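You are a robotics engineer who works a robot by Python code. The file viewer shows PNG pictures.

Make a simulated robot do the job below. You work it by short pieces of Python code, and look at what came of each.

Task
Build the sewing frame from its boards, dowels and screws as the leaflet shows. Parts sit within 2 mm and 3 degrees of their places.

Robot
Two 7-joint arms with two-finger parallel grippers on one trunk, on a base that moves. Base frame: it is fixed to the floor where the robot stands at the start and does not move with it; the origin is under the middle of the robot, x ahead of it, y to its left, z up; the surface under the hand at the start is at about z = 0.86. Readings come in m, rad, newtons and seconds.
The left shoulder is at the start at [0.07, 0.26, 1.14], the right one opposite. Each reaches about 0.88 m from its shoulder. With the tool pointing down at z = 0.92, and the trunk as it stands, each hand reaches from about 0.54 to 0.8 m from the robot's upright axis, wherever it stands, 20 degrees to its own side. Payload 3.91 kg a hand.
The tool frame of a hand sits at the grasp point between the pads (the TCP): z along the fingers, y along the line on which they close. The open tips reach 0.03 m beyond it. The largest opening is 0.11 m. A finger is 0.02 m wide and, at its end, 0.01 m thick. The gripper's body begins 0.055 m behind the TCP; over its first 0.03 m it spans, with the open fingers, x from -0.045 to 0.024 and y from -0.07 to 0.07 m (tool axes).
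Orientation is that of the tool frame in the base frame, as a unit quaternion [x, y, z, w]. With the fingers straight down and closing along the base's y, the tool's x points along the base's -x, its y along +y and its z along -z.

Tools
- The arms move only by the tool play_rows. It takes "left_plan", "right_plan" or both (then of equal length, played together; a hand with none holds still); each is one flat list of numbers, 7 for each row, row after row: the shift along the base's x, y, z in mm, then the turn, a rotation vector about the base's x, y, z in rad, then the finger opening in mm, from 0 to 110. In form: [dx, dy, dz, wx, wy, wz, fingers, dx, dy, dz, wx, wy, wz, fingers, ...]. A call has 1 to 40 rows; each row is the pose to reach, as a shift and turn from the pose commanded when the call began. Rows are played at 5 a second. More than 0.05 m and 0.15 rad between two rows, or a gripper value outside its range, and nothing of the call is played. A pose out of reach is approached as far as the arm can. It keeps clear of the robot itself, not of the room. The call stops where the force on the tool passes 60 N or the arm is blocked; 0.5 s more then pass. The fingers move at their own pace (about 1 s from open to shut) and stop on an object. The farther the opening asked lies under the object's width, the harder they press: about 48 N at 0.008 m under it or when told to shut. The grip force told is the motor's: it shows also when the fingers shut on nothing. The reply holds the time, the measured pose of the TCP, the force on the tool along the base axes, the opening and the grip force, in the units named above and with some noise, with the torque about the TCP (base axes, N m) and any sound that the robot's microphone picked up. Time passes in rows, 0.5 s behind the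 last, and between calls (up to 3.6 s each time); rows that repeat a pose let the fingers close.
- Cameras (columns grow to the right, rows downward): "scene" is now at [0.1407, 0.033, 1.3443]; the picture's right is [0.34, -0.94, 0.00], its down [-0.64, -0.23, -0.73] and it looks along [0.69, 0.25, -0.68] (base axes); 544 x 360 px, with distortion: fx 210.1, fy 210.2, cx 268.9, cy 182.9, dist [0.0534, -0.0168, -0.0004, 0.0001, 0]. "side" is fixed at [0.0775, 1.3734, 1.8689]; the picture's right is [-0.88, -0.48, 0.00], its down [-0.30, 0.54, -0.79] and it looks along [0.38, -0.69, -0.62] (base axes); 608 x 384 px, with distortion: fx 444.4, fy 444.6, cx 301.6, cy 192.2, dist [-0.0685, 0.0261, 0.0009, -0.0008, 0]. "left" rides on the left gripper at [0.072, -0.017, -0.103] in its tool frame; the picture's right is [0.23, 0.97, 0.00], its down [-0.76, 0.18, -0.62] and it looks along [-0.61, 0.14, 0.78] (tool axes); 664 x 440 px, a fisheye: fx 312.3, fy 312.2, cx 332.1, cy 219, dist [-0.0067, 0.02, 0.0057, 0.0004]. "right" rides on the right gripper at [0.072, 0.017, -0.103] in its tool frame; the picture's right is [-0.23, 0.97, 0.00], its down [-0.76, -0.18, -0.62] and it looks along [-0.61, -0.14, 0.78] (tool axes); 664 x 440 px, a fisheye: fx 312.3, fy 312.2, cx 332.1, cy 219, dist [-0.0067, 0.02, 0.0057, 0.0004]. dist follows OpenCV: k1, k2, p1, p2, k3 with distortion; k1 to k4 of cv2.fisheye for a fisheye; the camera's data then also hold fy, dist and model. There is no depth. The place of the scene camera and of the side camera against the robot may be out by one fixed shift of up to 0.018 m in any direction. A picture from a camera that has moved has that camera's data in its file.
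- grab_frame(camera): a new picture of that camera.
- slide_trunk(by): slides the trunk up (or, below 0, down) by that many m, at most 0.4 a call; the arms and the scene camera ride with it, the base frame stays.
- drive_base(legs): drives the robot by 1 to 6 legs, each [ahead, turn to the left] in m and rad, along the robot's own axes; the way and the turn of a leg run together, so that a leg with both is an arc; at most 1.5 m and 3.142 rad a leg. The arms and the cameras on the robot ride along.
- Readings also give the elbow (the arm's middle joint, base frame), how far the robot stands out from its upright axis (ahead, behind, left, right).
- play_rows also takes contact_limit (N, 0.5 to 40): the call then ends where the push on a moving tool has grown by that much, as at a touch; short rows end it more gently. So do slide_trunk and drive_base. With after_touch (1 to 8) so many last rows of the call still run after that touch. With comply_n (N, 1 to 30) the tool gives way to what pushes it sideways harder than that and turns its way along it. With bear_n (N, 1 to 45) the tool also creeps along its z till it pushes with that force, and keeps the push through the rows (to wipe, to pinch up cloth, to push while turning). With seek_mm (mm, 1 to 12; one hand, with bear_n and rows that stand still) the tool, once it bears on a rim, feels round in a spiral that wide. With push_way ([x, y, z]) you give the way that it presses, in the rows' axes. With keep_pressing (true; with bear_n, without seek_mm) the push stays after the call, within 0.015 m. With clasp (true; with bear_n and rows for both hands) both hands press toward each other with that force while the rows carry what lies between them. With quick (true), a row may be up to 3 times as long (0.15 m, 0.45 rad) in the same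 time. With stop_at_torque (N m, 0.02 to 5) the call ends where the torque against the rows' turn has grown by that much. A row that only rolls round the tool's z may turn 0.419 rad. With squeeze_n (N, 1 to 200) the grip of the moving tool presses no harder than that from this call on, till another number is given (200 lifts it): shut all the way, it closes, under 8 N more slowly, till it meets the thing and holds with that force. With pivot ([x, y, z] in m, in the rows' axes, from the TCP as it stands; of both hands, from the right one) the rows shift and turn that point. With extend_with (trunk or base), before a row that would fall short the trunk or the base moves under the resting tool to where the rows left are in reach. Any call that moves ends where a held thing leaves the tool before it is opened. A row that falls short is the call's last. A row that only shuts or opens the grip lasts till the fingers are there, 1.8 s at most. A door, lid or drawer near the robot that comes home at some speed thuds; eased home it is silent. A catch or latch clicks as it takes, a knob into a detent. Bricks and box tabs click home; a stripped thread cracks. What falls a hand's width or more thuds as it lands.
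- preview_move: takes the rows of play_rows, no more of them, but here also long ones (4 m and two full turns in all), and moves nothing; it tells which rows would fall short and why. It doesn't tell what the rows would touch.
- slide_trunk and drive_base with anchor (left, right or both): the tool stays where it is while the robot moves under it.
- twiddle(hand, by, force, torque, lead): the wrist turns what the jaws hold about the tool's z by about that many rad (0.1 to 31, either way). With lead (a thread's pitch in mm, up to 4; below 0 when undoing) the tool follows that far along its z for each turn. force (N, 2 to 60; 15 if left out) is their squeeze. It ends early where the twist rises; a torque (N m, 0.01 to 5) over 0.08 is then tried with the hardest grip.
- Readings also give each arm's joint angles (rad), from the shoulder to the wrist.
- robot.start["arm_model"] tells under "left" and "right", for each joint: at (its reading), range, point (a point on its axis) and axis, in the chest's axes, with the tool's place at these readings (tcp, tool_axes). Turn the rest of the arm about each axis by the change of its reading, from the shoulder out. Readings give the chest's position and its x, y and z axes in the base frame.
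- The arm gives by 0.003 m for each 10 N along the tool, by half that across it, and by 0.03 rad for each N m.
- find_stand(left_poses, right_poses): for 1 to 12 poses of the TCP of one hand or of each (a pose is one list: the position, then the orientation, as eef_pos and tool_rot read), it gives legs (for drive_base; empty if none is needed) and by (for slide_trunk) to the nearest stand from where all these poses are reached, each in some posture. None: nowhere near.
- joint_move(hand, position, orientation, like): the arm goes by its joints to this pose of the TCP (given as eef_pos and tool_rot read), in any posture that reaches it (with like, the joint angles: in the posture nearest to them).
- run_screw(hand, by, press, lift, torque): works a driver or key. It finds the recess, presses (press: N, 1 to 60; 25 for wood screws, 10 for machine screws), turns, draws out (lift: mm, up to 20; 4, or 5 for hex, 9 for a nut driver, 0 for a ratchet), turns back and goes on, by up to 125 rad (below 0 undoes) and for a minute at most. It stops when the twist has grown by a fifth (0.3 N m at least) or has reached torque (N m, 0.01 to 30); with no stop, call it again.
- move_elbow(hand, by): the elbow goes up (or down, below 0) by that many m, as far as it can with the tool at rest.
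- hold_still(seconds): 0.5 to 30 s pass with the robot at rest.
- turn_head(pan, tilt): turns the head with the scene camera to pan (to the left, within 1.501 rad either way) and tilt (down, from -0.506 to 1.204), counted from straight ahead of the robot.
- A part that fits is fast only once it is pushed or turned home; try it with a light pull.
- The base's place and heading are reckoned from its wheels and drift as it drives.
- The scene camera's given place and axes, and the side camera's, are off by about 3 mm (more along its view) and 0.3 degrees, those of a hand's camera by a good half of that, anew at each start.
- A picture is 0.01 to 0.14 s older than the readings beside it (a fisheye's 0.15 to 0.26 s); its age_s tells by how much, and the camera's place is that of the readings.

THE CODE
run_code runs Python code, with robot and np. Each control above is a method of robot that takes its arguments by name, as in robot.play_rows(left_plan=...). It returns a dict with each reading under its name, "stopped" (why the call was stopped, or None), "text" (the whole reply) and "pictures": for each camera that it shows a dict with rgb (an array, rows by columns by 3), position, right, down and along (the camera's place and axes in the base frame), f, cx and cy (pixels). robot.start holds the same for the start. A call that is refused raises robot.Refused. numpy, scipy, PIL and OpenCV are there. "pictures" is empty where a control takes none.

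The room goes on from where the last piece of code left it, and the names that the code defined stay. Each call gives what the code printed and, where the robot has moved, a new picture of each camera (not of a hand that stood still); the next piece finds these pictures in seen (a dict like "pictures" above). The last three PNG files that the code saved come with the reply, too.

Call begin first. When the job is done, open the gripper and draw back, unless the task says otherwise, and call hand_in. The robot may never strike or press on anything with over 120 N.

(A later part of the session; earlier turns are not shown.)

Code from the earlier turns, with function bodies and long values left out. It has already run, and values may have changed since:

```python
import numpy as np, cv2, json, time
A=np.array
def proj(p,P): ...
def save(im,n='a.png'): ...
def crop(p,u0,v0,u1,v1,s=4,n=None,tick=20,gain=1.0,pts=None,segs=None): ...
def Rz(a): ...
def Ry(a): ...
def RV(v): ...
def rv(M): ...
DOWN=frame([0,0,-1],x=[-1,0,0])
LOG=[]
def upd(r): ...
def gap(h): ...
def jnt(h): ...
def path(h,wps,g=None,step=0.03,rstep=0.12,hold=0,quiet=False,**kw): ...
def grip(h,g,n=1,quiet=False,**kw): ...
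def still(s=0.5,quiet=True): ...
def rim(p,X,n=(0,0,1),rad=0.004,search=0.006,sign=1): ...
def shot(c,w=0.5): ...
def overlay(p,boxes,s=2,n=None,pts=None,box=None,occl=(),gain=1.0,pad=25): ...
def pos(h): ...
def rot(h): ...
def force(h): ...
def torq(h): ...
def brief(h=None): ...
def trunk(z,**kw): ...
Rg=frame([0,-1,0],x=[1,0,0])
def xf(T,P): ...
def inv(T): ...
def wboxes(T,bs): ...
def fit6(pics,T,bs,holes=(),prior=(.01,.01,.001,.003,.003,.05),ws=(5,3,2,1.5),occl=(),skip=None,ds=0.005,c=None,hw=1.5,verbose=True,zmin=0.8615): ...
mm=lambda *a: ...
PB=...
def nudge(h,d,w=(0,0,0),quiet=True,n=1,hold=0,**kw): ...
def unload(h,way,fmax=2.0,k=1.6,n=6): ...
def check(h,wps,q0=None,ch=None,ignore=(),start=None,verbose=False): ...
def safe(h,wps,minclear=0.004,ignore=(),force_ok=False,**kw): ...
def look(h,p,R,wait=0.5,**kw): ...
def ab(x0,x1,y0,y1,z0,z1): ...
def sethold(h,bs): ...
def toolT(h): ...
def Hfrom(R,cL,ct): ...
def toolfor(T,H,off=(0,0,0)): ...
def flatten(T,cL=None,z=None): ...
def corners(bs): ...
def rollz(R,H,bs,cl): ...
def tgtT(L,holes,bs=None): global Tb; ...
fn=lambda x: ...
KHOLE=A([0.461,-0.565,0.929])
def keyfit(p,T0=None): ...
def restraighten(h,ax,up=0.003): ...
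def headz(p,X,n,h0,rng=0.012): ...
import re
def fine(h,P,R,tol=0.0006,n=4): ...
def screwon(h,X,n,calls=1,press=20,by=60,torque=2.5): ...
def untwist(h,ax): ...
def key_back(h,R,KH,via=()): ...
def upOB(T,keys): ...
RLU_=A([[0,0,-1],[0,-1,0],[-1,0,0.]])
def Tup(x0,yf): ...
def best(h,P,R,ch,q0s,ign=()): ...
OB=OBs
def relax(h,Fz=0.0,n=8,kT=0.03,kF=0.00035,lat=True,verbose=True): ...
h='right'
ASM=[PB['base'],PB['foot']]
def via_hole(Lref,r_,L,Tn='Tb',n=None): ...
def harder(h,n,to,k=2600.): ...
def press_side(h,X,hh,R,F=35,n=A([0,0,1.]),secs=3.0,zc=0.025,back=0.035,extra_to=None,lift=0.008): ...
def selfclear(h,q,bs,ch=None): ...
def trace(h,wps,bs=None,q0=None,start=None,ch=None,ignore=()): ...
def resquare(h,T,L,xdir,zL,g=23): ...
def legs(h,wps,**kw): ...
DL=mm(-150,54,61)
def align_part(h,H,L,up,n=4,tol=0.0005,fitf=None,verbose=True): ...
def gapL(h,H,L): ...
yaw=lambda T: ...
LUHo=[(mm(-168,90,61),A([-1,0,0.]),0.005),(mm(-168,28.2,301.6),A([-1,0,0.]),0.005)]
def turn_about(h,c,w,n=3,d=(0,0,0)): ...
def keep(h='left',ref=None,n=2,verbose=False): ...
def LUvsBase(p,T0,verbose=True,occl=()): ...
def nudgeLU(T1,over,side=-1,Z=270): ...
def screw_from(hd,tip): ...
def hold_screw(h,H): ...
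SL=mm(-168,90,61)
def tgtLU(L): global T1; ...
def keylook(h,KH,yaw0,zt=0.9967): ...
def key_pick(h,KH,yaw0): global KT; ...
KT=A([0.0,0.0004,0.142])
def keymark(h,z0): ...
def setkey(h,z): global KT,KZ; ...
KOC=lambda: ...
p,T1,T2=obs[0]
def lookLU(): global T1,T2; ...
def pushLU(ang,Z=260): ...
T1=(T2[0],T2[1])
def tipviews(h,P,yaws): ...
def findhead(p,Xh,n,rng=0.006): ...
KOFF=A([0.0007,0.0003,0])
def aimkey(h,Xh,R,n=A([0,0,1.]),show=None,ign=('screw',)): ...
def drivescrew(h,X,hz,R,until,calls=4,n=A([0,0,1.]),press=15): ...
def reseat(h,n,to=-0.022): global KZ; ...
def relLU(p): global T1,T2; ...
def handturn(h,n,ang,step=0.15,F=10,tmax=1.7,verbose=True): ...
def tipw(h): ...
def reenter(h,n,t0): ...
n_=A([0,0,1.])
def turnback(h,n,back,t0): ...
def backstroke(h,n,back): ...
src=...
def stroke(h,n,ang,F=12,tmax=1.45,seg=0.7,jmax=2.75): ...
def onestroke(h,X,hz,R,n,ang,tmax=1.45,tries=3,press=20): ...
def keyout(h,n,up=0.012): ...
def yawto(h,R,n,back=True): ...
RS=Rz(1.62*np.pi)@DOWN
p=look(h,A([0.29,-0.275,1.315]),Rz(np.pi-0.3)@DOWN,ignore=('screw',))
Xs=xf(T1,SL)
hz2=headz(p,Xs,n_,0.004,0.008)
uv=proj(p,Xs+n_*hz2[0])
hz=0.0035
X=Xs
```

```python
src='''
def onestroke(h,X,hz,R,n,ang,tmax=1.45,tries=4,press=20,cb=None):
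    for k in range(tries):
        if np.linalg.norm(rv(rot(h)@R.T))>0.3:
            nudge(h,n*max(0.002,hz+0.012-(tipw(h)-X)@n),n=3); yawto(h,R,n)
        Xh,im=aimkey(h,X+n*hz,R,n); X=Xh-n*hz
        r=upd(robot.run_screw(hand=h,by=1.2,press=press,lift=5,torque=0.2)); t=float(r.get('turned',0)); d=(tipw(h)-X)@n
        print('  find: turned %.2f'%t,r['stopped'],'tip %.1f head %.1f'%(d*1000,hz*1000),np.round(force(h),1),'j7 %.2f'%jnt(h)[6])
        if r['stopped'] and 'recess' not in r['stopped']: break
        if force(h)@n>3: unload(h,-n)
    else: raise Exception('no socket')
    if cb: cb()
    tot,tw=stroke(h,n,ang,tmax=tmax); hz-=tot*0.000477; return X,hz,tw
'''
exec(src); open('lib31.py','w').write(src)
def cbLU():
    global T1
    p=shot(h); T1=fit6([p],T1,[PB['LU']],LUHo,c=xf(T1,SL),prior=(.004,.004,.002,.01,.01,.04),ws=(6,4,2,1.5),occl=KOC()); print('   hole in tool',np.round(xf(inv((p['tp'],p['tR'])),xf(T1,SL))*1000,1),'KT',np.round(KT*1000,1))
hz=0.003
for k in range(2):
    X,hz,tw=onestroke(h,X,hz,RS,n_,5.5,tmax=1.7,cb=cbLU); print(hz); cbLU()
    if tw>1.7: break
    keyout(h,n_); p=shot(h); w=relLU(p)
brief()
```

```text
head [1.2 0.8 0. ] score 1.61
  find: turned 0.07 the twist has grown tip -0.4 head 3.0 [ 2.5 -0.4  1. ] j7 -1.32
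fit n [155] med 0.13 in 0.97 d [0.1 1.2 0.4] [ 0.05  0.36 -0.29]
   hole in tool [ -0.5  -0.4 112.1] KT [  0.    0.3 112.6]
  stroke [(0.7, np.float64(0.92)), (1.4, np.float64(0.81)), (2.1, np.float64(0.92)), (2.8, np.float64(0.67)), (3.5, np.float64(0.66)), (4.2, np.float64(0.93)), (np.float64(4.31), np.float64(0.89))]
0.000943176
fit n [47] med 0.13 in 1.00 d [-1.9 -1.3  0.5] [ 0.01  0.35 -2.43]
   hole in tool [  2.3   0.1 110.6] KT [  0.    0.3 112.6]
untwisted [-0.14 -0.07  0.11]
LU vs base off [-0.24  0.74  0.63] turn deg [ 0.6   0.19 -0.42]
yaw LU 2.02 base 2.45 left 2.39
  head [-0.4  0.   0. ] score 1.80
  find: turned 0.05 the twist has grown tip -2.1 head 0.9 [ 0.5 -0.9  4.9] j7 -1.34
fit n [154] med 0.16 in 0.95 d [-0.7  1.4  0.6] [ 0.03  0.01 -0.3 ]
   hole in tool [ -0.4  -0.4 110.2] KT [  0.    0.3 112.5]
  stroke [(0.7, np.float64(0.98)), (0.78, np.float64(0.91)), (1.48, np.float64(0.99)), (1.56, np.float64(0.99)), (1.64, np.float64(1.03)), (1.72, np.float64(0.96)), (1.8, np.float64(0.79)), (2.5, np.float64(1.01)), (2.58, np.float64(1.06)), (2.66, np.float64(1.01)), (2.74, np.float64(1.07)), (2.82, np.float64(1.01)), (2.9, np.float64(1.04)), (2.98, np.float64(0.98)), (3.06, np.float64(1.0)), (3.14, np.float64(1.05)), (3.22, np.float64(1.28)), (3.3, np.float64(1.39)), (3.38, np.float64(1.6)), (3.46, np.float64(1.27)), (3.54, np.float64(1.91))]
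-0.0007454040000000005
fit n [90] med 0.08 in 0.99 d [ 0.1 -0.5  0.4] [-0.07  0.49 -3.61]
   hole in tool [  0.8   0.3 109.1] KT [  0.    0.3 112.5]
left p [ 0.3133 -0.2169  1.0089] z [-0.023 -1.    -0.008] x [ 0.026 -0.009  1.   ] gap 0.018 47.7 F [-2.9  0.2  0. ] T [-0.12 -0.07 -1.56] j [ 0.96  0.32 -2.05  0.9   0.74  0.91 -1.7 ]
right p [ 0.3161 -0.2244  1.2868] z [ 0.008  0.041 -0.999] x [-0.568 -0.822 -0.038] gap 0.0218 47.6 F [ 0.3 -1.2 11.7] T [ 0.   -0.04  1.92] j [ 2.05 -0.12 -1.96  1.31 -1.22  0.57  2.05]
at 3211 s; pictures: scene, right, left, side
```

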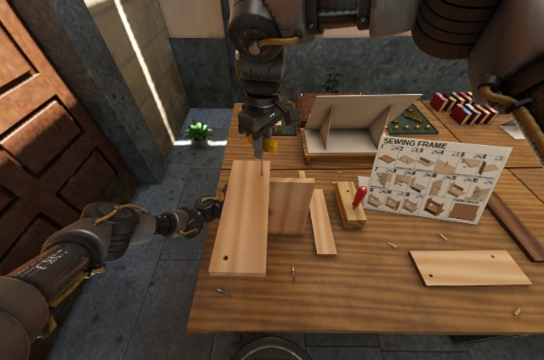

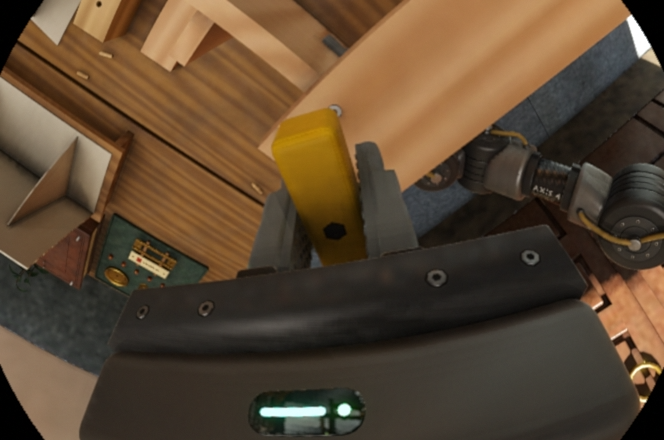

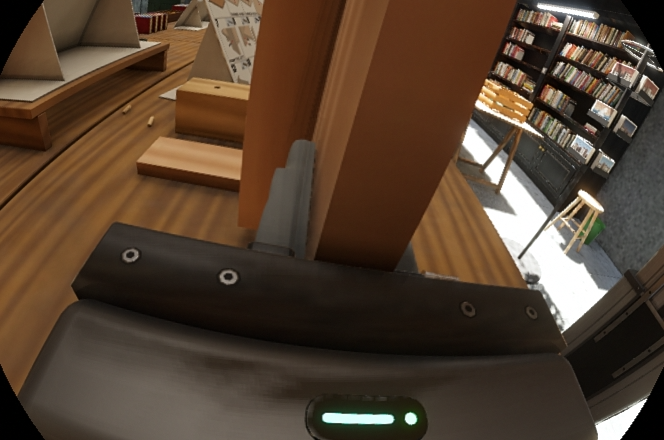

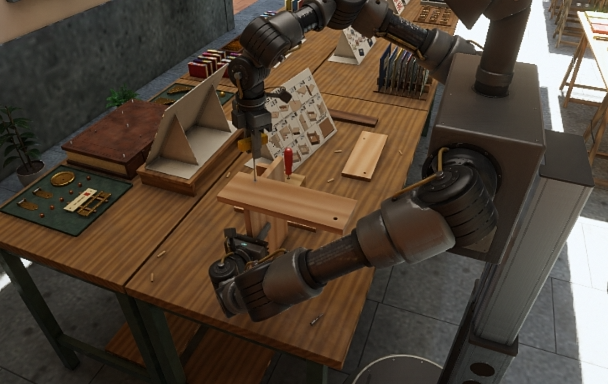

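```python
keyout(h,n_,0.02); keep(verbose=True)
def sounds(k=400):
    keys=tuple(x+':' for x in list(robot.start.keys())+['left_mean force','right_mean force','turned','stops so far'])
    s=set(l[:110] for t in LOG[-k:] for l in t.split('\n') if l.strip() and not l.startswith(keys) and 'joints allow' not in l and not l.startswith('stopped in row'))
    print(s)
sounds(1500)
yawto(h,Rz(np.pi-0.3)@DOWN,n_)
for P,a in (((0.29,-0.275,1.315),np.pi-0.3),((0.275,-0.27,1.345),np.pi-0.3),((0.30,-0.31,1.33),2.4)):
    p=look(h,A(P),Rz(a)@DOWN,ignore=('screw',)); T1=T2; w=relLU(p)
Xs=xf(T1,SL); uv=proj(p,Xs); crop(p,uv[0]-20,uv[1]-20,uv[0]+20,uv[1]+20,12,'a.png',tick=10,pts=[uv]); save(overlay(p,wboxes(T1,[PB['LU']])+wboxes(T2,ASM),2),'b.png')
```

```text
untwisted [-0.08  0.09  0.03]
left p [ 0.3184 -0.2164  1.0094] z [ 0.05  -0.999 -0.001] x [ 0.001 -0.001  1.   ] gap 0.018 48.2 F [-0.3  1.1 -0.4] T [ 1.11 -0.11 -0.07] j [ 0.96  0.34 -2.07  0.95  0.76  0.81 -1.74]
{'right hand out of reach, approached as far as the arm can: row 1', 'the right tool went since the first touch: [0.0006, 0.0034, -0.0027]', 'the right forearm leant on something, up to 15 N', 'the right tool went since the first touch: [-0.0033, 0.0012, -0.0118]'}
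LU vs base off [-0.37  1.27  0.75] turn deg [ 0.08 -0.55  0.08]
yaw LU 3.38 base 3.30 left 3.31
LU vs base off [-0.32  2.09  0.47] turn deg [ 0.36 -0.34  0.14]
yaw LU 3.52 base 3.38 left 3.36
LU vs base off [ 0.09 -0.12 -0.2 ] turn deg [ 0.5  -1.87  0.43]
yaw LU 3.84 base 3.40 left 3.31
at 3231 s; pictures: scene, right, left, side, a.png, b.png
```

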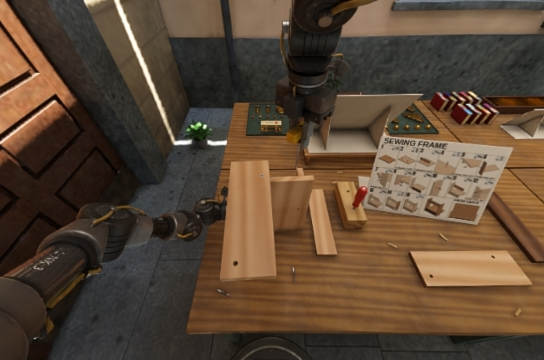

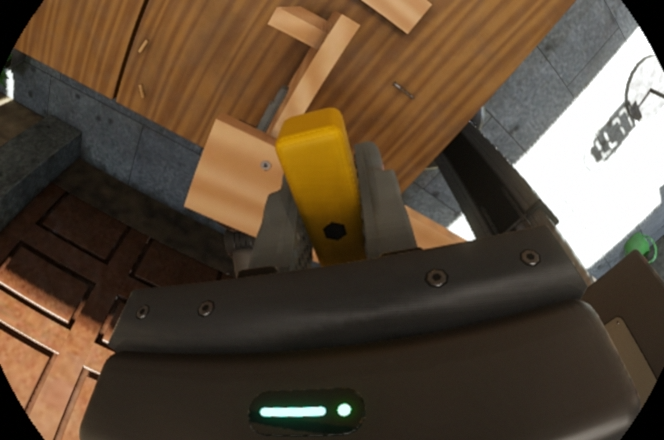

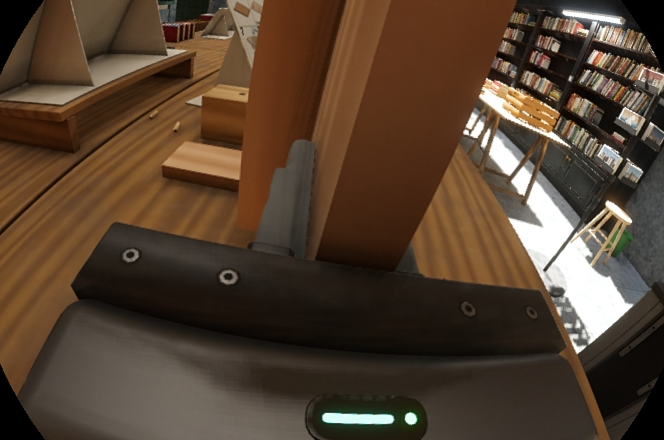

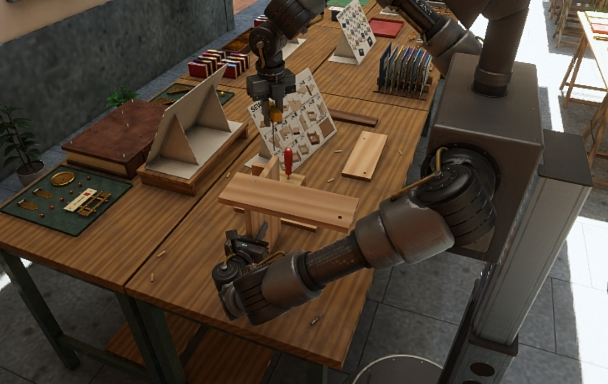

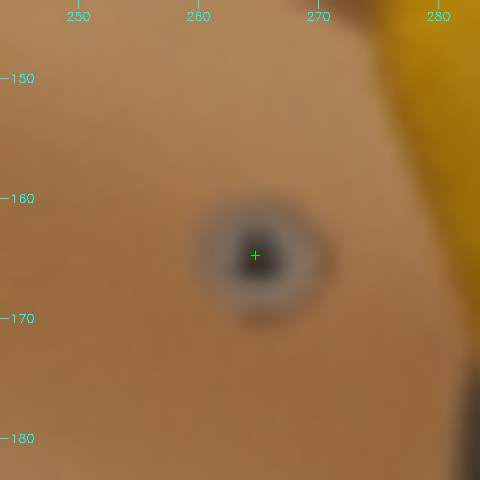

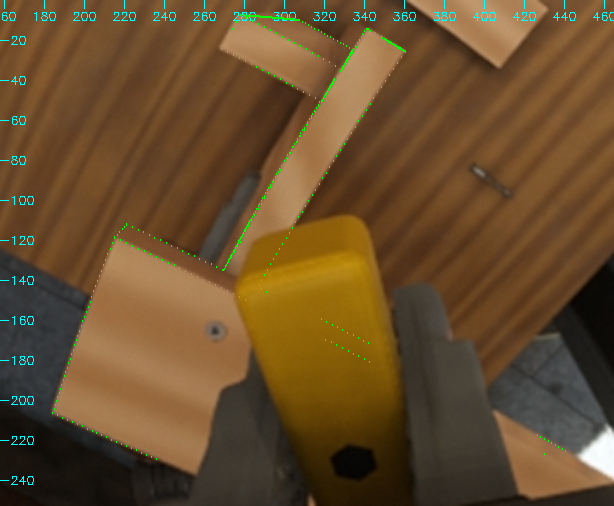

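```python
print([ (i,re.search(r'^t: (.*)$',t,re.M).group(1)) for i,t in enumerate(LOG) if 'leant' in t])
OB.pop('screw',None); Tb=flatten(T2,DL); upOB(Tb,('base','foot','LU'))
legs(h,[(A([0.33,-0.42,1.33]),Rz(np.pi+0.3)@DOWN),(A([0.38,-0.50,1.28]),Rz(1.4*np.pi)@DOWN)])
trunk(1.33,anchor='left'); keep(verbose=True); setkey(h,keymark(h,KZ))
src='''
def key_back(h,R,KH,zmin=0.984,rel=True):
    P=KH-R@KT
    safe(h,[(P+A([0,0,0.03]),R)],quiet=True,ignore=('red',))
    p=shot(h); uv,Xk,dia,rms=rim(p,KH,rad=0.0045,search=0.006); print('hole',np.round((Xk-KH)*1000,1),'dia %.1f rms %.2f'%(dia*1000,rms))
    if 0.0075<dia<0.0105 and rms<0.4: P=P+(Xk-KH)
    fine(h,P+A([0,0,0.008]),R)
    r=nudge(h,[0,0,-0.03],n=10,contact_limit=3)
    if r['stopped']: brief(h); raise Exception('key met something')
    r=nudge(h,[0,0,max(-0.05,zmin-pos(h)[2])],n=14,contact_limit=2.5); print('key down: tip z',round(xf(toolT(h),KT)[2],4),bool(r['stopped']),np.round(force(h),1))
    grip(h,26,2,quiet=True); still(0.5); grip(h,36,1,quiet=True); sethold(h,None); nudge(h,[0,0,0.075],n=6)
'''
exec(src); open('lib32.py','w').write(src)
Rk=Rz(1.5*np.pi+0.10)@DOWN; key_back(h,Rk,KHOLE); OB['key']=[ab(0.446,0.474,-0.605,-0.525,0.93,0.997)]; keep(verbose=True)
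```

```text
[(271, '359.2')]
  (elbow [ 0.14 -0.58  1.64] model [ 0.12 -0.55  1.68] [(3, 0.08)] )
stand [-0.228  -0.2523  0.0062  1.3314] None
left p [ 0.3177 -0.2161  1.0074] z [ 0.048 -0.999  0.003] x [-0.003  0.003  1.   ] gap 0.0181 48.1 F [2.9 3.6 1.9] T [ 1.56 -0.49 -0.22] j [ 1.2   0.46 -2.17  1.33  0.71  0.61 -1.76]
mark [334.3 230.9] -> z -18.4 y 0.3 gap 0.0208
hole [0.  0.4 0. ] dia 10.0 rms 0.15
key down: tip z 0.8723 False [-0.1  0.4 -1.1]
left p [ 0.3191 -0.2153  1.0068] z [ 0.051 -0.999  0.002] x [0.    0.002 1.   ] gap 0.0181 48.0 F [1.9 2.8 6.2] T [ 1.72 -0.56 -0.28] j [ 1.2   0.46 -2.17  1.33  0.71  0.61 -1.76]
at 3258 s; pictures: scene, right, left, side
```

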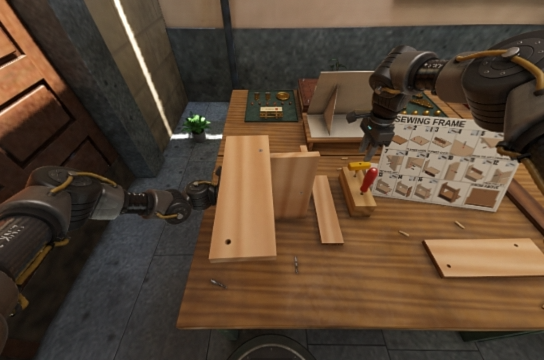

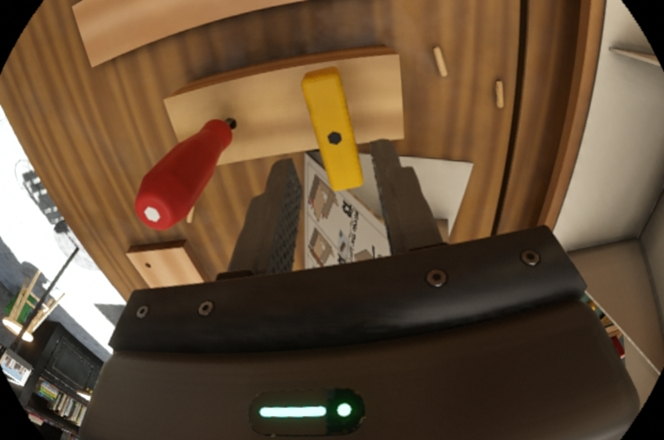

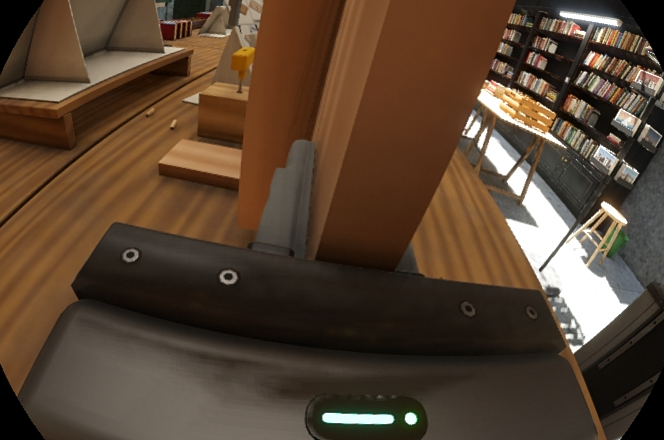

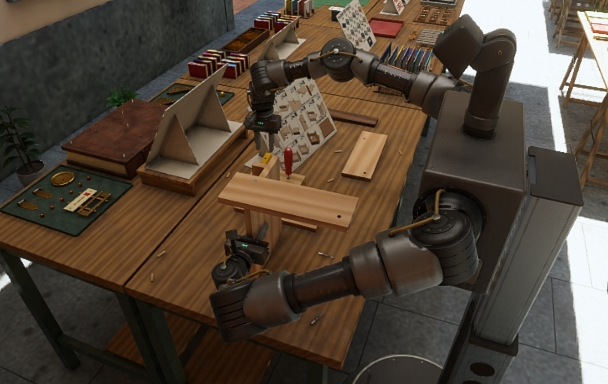

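```python
legs('right',[(A([0.40,-0.55,1.16]),Rz(1.4*np.pi)@DOWN),(A([0.22,-0.66,1.16]),Rz(np.pi)@DOWN)])
h='left'; ASM=[PB['base'],PB['foot'],PB['LU']]
for k in('base','foot','LU','lhand'): OB.pop(k,None)
HB=Hfrom((Ry(-np.pi/2)@Rg).T@RLU_,mm(0,88,61),np.zeros(3)); sethold(h,wboxes(HB,ASM))
nudge(h,[0,0,0.014],n=7); still(0.5); brief(h)
def rz(a,cl=0.013): return max(0.955,rollz(Ry(a)@Rg,HB,ASM,cl))
fine(h,A([0.30,-0.216,rz(-np.pi/2)]),Ry(-np.pi/2)@Rg,tol=0.002,n=2); brief(h)
W1=[(A([0.30-0.02*i/30,-0.216,rz(a)]),Ry(a)@Rg) for i,a in enumerate(np.linspace(-np.pi/2,np.pi/2,31))]
trace(h,W1[5::5],wboxes(HB,ASM))
safe(h,W1[1:8],rstep=0.06,step=0.012,quiet=True); still(0.5); brief(h)
safe(h,W1[8:16],rstep=0.06,step=0.012,quiet=True); still(0.5); brief(h)
```

```text
left p [ 0.3167 -0.2148  1.0212] z [ 0.046 -0.999 -0.007] x [ 0.021 -0.006  1.   ] gap 0.018 47.8 F [ -0.1  -0.1 -14.6] T [ 0.5  -0.43  0.02] j [ 1.24  0.48 -2.18  1.38  0.68  0.59 -1.75]
left p [ 0.3002 -0.2164  1.023 ] z [-0.001 -1.     0.002] x [0.    0.002 1.   ] gap 0.018 48.0 F [ -0.8  -0.1 -13.3] T [ 0.46 -0.38  0.01] j [ 1.24  0.49 -2.2   1.42  0.69  0.61 -1.79]
[ 0.297 -0.216  1.016] [ 1.19  0.52 -2.09  1.43  0.57  0.64 -1.34] e0.000 m0.39 elb1.19 0.011 held table | self 0.029 wrist
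[ 0.293 -0.216  0.991] [ 1.1   0.52 -1.98  1.38  0.46  0.7  -0.9 ] e0.000 m0.49 elb1.16 0.009 held table | self 0.029 wrist
[ 0.29  -0.216  0.955] [ 0.98  0.49 -1.86  1.28  0.35  0.77 -0.48] e0.000 m0.61 elb1.13 0.015 held table | self 0.029 wrist
[ 0.287 -0.216  1.01 ] [ 1.02  0.58 -1.74  1.48  0.17  0.68 -0.01] e0.000 m0.73 elb1.14 0.013 held table | self 0.029 wrist
[ 0.283 -0.216  1.049] [ 1.02  0.63 -1.61  1.6   0.04  0.61  0.49] e0.000 m0.85 elb1.16 0.008 held table | self 0.029 wrist
[ 0.28  -0.216  1.041] [ 0.96  0.63 -1.52  1.59 -0.06  0.61  0.96] e0.000 m0.91 elb1.15 0.007 held table | self 0.029 wrist
left p [ 0.2951 -0.2166  1.0095] z [ 0.001 -1.     0.004] x [0.672 0.004 0.741] gap 0.018 48.2 F [ -0.4   0.1 -14.2] T [ 0.48  0.2  -0.02] j [ 1.15  0.53 -2.03  1.43  0.5   0.66 -1.18]
left p [ 0.2895 -0.2159  0.9564] z [-0.    -1.    -0.004] x [ 1.    -0.     0.003] gap 0.018 48.3 F [ -0.1  -0.1 -14.5] T [0.48 0.78 0.03] j [ 0.99  0.5  -1.86  1.3   0.34  0.76 -0.49]
at 3274 s; pictures: scene, right, left, side
```

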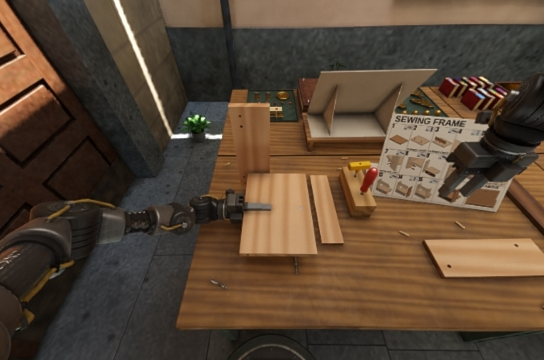

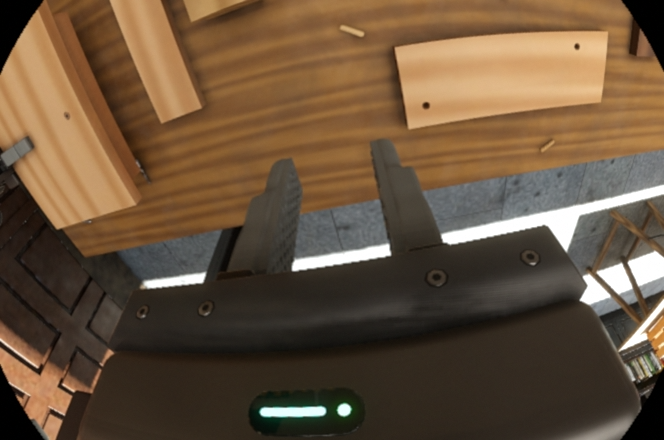

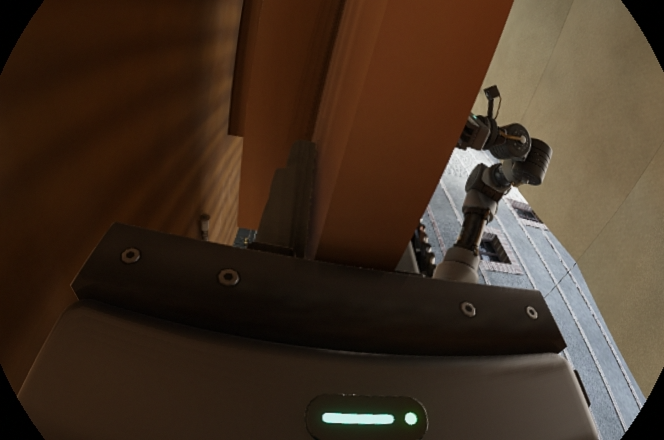

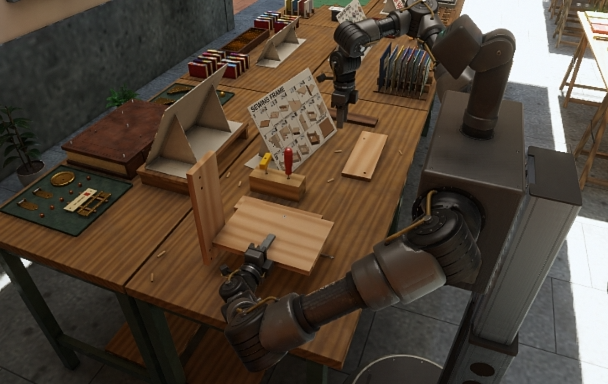

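```python
import time, inspect
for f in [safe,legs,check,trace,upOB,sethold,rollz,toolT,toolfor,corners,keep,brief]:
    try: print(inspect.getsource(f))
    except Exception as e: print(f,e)
print(pos('left'),rot('left'),gap('left'),force('left'))
print(list(OB.keys()))
print(len(W1)); print(W1[15],W1[16],W1[-1])
print(PB); print(HB)
```

```text
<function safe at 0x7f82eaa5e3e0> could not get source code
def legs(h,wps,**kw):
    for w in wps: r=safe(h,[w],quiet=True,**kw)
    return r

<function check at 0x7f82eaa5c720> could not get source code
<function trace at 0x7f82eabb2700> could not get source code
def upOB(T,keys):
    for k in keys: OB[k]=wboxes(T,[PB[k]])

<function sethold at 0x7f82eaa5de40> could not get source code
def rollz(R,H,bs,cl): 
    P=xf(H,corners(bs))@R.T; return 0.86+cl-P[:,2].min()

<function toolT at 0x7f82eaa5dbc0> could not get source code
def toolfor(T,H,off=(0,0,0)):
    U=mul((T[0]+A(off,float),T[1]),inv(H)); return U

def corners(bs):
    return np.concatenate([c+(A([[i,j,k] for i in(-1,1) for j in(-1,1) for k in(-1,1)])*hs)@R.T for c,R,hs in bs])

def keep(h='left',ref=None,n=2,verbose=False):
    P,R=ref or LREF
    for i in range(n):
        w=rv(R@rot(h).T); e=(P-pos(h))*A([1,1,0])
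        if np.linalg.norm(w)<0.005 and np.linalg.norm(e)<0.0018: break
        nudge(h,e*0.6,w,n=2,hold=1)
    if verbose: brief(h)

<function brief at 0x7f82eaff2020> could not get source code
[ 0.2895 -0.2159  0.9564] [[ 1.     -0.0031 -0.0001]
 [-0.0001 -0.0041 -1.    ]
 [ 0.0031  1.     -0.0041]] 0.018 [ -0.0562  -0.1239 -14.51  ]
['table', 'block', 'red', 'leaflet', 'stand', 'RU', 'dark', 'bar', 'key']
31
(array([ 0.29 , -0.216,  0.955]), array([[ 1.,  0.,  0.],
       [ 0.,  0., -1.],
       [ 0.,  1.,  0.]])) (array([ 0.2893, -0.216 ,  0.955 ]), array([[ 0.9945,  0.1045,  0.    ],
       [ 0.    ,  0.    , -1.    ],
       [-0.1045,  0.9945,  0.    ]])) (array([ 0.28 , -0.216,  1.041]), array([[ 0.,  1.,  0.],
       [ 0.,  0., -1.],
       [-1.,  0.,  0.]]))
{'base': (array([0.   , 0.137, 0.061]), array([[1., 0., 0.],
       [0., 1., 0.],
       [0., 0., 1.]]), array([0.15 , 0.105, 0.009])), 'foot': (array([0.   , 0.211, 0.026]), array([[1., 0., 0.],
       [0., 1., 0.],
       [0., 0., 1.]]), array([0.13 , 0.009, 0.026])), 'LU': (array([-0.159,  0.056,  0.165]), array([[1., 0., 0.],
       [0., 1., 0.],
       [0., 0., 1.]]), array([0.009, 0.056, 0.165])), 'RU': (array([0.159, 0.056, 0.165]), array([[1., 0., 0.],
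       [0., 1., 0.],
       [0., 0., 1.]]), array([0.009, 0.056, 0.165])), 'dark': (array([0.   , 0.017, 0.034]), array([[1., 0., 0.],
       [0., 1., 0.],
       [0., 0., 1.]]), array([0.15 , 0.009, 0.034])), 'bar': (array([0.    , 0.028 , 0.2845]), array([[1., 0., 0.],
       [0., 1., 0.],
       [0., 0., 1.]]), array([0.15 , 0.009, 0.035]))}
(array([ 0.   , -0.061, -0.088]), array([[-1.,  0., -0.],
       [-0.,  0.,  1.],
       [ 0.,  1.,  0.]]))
at 3274 s; pictures: none, as the robot has not moved
```

```python
import os,glob
print(os.getcwd()); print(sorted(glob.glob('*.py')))
import types
fs=[(k,v) for k,v in globals().items() if isinstance(v,types.FunctionType)]
for k,v in fs:
    try: s=str(inspect.signature(v))
    except: s='?'
    print(k+s[:150].replace('\n',' '), '|', os.path.basename(v.__code__.co_filename))
```

```text
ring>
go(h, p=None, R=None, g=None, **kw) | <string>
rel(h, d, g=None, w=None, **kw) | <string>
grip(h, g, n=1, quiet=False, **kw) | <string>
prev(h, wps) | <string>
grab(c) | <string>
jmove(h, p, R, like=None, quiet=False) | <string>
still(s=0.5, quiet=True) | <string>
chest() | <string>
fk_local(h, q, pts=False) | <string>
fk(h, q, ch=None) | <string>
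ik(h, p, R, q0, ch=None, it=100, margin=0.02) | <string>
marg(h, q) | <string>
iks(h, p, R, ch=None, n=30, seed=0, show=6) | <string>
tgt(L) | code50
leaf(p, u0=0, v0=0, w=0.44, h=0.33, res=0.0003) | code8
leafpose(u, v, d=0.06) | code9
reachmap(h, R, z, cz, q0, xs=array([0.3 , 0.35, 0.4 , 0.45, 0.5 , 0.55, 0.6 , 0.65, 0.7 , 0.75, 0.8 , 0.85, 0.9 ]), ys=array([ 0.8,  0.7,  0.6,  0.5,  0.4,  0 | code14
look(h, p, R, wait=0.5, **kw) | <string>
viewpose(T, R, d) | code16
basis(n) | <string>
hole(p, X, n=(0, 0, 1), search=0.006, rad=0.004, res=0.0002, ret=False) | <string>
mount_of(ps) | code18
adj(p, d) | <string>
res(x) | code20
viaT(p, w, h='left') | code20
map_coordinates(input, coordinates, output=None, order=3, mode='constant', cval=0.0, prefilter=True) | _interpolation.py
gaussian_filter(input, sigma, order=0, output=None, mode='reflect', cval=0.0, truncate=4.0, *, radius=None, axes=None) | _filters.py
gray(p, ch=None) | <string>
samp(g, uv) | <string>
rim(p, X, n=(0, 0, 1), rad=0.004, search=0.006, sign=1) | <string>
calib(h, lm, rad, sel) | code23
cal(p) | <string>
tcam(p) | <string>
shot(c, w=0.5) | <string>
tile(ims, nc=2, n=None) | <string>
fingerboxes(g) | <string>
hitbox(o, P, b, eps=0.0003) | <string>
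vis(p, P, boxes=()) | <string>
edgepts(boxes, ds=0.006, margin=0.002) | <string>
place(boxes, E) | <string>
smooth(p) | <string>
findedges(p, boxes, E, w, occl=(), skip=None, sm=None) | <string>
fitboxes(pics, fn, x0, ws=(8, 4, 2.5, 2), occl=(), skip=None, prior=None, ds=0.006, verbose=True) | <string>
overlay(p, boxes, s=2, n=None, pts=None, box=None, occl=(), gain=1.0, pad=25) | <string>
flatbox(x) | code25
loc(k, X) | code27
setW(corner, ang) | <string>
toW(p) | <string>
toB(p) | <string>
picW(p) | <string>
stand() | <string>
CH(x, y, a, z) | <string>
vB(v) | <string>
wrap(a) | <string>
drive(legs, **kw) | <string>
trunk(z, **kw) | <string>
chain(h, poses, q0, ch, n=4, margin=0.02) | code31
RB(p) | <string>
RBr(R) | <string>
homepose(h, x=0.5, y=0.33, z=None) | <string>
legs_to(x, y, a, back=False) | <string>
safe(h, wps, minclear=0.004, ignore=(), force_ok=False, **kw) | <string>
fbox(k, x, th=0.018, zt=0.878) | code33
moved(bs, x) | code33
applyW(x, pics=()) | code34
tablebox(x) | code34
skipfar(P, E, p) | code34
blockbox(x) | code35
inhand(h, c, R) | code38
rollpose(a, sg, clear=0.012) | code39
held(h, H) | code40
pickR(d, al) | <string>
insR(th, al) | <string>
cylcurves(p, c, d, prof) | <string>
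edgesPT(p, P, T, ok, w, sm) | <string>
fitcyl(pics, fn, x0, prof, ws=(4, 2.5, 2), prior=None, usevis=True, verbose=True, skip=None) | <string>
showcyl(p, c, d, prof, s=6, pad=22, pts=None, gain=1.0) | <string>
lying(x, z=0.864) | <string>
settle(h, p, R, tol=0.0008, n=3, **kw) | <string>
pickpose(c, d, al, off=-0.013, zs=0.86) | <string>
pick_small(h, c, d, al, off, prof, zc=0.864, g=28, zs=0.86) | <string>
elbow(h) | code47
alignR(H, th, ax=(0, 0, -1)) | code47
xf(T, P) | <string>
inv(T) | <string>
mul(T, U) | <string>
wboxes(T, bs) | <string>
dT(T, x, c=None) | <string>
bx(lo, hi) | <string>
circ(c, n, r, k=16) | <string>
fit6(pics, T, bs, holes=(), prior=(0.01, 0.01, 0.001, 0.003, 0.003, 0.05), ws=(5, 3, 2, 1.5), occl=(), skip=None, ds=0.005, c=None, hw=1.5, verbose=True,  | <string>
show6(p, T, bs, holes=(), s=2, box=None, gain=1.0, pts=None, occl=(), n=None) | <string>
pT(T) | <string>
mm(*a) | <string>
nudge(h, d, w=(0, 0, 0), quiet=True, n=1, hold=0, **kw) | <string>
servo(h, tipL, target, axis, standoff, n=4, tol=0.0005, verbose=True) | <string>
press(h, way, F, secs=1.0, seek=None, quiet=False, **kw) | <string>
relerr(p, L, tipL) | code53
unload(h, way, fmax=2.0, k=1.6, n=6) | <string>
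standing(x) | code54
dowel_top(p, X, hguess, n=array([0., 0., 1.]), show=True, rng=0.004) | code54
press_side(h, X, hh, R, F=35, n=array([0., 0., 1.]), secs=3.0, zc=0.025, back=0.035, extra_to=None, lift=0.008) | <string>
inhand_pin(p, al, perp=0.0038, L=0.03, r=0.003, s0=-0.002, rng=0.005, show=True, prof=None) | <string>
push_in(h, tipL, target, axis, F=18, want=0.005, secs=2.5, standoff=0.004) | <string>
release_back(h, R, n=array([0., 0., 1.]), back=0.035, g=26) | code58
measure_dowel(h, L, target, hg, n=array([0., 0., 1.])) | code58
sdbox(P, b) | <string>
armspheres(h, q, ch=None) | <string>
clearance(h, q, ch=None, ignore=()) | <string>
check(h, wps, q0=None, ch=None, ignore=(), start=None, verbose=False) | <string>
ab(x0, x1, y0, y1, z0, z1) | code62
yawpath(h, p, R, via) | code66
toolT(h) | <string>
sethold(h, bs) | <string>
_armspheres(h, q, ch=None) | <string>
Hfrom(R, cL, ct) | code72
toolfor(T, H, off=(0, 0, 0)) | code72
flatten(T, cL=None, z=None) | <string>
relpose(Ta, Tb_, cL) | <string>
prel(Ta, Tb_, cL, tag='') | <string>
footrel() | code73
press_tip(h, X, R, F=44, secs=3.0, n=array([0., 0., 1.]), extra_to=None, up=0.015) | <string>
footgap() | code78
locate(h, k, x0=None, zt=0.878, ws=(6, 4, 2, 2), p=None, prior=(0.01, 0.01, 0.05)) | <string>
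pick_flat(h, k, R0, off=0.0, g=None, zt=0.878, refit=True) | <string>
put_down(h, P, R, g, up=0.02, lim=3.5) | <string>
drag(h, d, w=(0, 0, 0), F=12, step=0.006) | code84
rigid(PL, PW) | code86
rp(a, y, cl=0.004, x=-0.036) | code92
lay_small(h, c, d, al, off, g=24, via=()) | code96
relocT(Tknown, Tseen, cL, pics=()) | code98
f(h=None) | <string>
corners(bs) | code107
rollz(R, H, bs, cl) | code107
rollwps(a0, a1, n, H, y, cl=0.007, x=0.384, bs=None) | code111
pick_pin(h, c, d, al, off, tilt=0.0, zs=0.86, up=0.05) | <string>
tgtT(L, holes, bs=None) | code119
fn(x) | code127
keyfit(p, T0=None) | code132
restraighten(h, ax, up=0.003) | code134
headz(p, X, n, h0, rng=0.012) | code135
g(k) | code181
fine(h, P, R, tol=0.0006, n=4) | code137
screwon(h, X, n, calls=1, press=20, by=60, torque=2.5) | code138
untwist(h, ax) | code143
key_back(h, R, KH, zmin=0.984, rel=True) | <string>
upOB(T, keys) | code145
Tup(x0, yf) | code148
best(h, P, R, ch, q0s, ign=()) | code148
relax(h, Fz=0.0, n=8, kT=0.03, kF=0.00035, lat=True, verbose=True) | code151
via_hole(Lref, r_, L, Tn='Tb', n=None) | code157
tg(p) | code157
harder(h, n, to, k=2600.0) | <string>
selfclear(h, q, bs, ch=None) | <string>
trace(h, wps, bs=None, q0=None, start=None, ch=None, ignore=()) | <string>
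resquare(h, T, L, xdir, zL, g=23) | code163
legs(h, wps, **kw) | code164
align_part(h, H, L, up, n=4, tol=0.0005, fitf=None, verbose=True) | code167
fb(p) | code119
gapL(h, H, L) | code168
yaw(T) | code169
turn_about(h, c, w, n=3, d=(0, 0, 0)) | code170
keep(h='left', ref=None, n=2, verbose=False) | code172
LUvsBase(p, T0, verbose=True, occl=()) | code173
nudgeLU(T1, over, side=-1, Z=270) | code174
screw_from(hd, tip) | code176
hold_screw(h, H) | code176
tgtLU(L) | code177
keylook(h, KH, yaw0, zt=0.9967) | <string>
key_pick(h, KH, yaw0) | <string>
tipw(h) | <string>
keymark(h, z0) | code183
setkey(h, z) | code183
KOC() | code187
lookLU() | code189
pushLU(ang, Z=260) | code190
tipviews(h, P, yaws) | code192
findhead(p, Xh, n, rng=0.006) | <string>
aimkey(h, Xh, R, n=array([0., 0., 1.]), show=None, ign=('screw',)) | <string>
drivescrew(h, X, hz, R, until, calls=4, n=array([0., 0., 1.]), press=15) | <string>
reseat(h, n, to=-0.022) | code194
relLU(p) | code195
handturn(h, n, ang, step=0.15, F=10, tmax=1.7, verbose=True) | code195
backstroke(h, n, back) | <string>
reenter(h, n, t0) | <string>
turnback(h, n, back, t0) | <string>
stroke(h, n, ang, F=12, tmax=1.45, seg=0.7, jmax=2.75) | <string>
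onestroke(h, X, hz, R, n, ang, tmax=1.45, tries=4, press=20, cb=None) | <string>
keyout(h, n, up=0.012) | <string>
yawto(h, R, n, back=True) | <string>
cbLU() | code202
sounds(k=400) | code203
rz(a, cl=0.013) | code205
at 3274 s; pictures: none, as the robot has not moved
```

```python
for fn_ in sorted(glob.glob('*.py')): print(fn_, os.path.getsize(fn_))
def src(name):
    import re
    out=None
    for fn_ in sorted(glob.glob('*.py'),key=os.path.getmtime):
        s=open(fn_).read()
        for m in re.finditer(r'^def '+name+r'\(.*?(?=^\S|\Z)',s,re.S|re.M):
            # first line then indented
            st=m.start(); lines=s[st:].split('\n'); o=[lines[0]]
            for l in lines[1:]:
                if l and not l[0].isspace(): break
                o.append(l)
            out='\n'.join(o).rstrip()
    if out is None:
        try: out=inspect.getsource(globals()[name])
        except Exception as e: out=name+': no source'
    print(out)
for k in ['safe','check','trace','path','nudge','sethold','clearance','_armspheres','armspheres','selfclear']: src(k)
```

```text
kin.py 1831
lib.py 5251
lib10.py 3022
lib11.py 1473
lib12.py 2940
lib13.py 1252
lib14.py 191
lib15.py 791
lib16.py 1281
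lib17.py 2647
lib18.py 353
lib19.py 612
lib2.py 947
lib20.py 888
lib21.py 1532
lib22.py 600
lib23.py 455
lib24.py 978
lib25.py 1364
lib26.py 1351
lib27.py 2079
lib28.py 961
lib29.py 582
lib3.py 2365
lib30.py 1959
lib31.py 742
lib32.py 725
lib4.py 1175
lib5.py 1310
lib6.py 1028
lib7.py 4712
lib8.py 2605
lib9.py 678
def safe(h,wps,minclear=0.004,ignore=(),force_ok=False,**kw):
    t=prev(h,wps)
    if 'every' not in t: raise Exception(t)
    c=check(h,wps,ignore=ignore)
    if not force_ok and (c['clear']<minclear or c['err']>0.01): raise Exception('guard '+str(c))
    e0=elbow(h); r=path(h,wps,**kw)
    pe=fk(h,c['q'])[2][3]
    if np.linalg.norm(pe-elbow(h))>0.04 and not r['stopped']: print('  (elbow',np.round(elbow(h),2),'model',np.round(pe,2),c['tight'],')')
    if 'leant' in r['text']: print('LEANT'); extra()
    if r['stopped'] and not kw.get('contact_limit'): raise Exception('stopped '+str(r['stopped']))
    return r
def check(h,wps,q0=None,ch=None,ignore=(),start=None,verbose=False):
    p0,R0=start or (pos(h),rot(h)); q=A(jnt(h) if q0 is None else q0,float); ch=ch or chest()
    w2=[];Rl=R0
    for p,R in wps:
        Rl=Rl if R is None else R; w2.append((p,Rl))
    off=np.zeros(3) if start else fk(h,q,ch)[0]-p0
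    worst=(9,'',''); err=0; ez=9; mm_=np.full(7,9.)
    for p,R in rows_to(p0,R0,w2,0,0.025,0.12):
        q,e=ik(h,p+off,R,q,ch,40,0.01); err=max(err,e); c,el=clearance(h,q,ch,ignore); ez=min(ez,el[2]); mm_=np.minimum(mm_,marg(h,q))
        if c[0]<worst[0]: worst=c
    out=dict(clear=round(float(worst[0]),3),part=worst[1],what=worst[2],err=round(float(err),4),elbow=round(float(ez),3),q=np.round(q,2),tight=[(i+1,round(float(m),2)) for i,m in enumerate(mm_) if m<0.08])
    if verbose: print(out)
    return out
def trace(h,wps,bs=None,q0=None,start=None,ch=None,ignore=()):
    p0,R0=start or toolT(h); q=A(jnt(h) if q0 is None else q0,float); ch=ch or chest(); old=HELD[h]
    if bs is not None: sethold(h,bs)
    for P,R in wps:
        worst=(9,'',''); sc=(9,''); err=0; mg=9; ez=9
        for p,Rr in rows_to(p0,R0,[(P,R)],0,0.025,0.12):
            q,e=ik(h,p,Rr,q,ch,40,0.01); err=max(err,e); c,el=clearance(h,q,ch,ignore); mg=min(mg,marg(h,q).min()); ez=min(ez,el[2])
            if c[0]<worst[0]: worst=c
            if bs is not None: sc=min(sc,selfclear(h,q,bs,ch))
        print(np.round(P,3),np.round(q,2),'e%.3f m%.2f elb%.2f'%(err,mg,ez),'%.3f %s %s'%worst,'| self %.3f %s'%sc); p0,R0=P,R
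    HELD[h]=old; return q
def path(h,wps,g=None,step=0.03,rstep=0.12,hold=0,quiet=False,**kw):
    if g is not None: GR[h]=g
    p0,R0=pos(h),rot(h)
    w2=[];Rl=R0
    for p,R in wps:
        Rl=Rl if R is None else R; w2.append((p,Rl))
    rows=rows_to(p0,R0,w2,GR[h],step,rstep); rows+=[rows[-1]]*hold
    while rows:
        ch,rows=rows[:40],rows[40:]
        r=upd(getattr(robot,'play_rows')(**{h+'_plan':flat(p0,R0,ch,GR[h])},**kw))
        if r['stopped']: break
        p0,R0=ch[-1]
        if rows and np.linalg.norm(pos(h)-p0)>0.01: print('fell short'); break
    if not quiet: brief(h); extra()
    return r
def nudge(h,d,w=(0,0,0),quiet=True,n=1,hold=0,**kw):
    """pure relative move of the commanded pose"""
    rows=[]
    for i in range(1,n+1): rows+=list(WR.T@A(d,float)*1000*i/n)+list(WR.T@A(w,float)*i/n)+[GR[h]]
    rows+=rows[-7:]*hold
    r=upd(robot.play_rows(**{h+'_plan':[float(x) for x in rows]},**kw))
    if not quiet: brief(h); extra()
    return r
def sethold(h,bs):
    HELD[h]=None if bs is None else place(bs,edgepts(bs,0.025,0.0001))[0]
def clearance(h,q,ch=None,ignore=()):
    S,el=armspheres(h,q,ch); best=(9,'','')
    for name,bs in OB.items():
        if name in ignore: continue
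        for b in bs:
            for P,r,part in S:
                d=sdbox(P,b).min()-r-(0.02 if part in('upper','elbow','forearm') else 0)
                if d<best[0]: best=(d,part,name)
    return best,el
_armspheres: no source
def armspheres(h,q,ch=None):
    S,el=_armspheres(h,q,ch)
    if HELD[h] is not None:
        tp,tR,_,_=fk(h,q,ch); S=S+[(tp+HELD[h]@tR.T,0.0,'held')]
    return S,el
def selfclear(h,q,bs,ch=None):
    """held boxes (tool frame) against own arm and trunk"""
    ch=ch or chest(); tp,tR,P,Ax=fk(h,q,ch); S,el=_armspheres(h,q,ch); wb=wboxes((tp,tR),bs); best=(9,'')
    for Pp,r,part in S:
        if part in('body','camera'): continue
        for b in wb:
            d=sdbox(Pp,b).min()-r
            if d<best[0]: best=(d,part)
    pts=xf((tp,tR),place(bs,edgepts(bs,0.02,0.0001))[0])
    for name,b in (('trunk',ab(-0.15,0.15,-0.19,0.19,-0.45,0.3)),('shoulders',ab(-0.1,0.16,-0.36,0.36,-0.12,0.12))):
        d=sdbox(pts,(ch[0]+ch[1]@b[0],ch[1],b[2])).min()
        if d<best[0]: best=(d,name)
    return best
at 3274 s; pictures: none, as the robot has not moved
```

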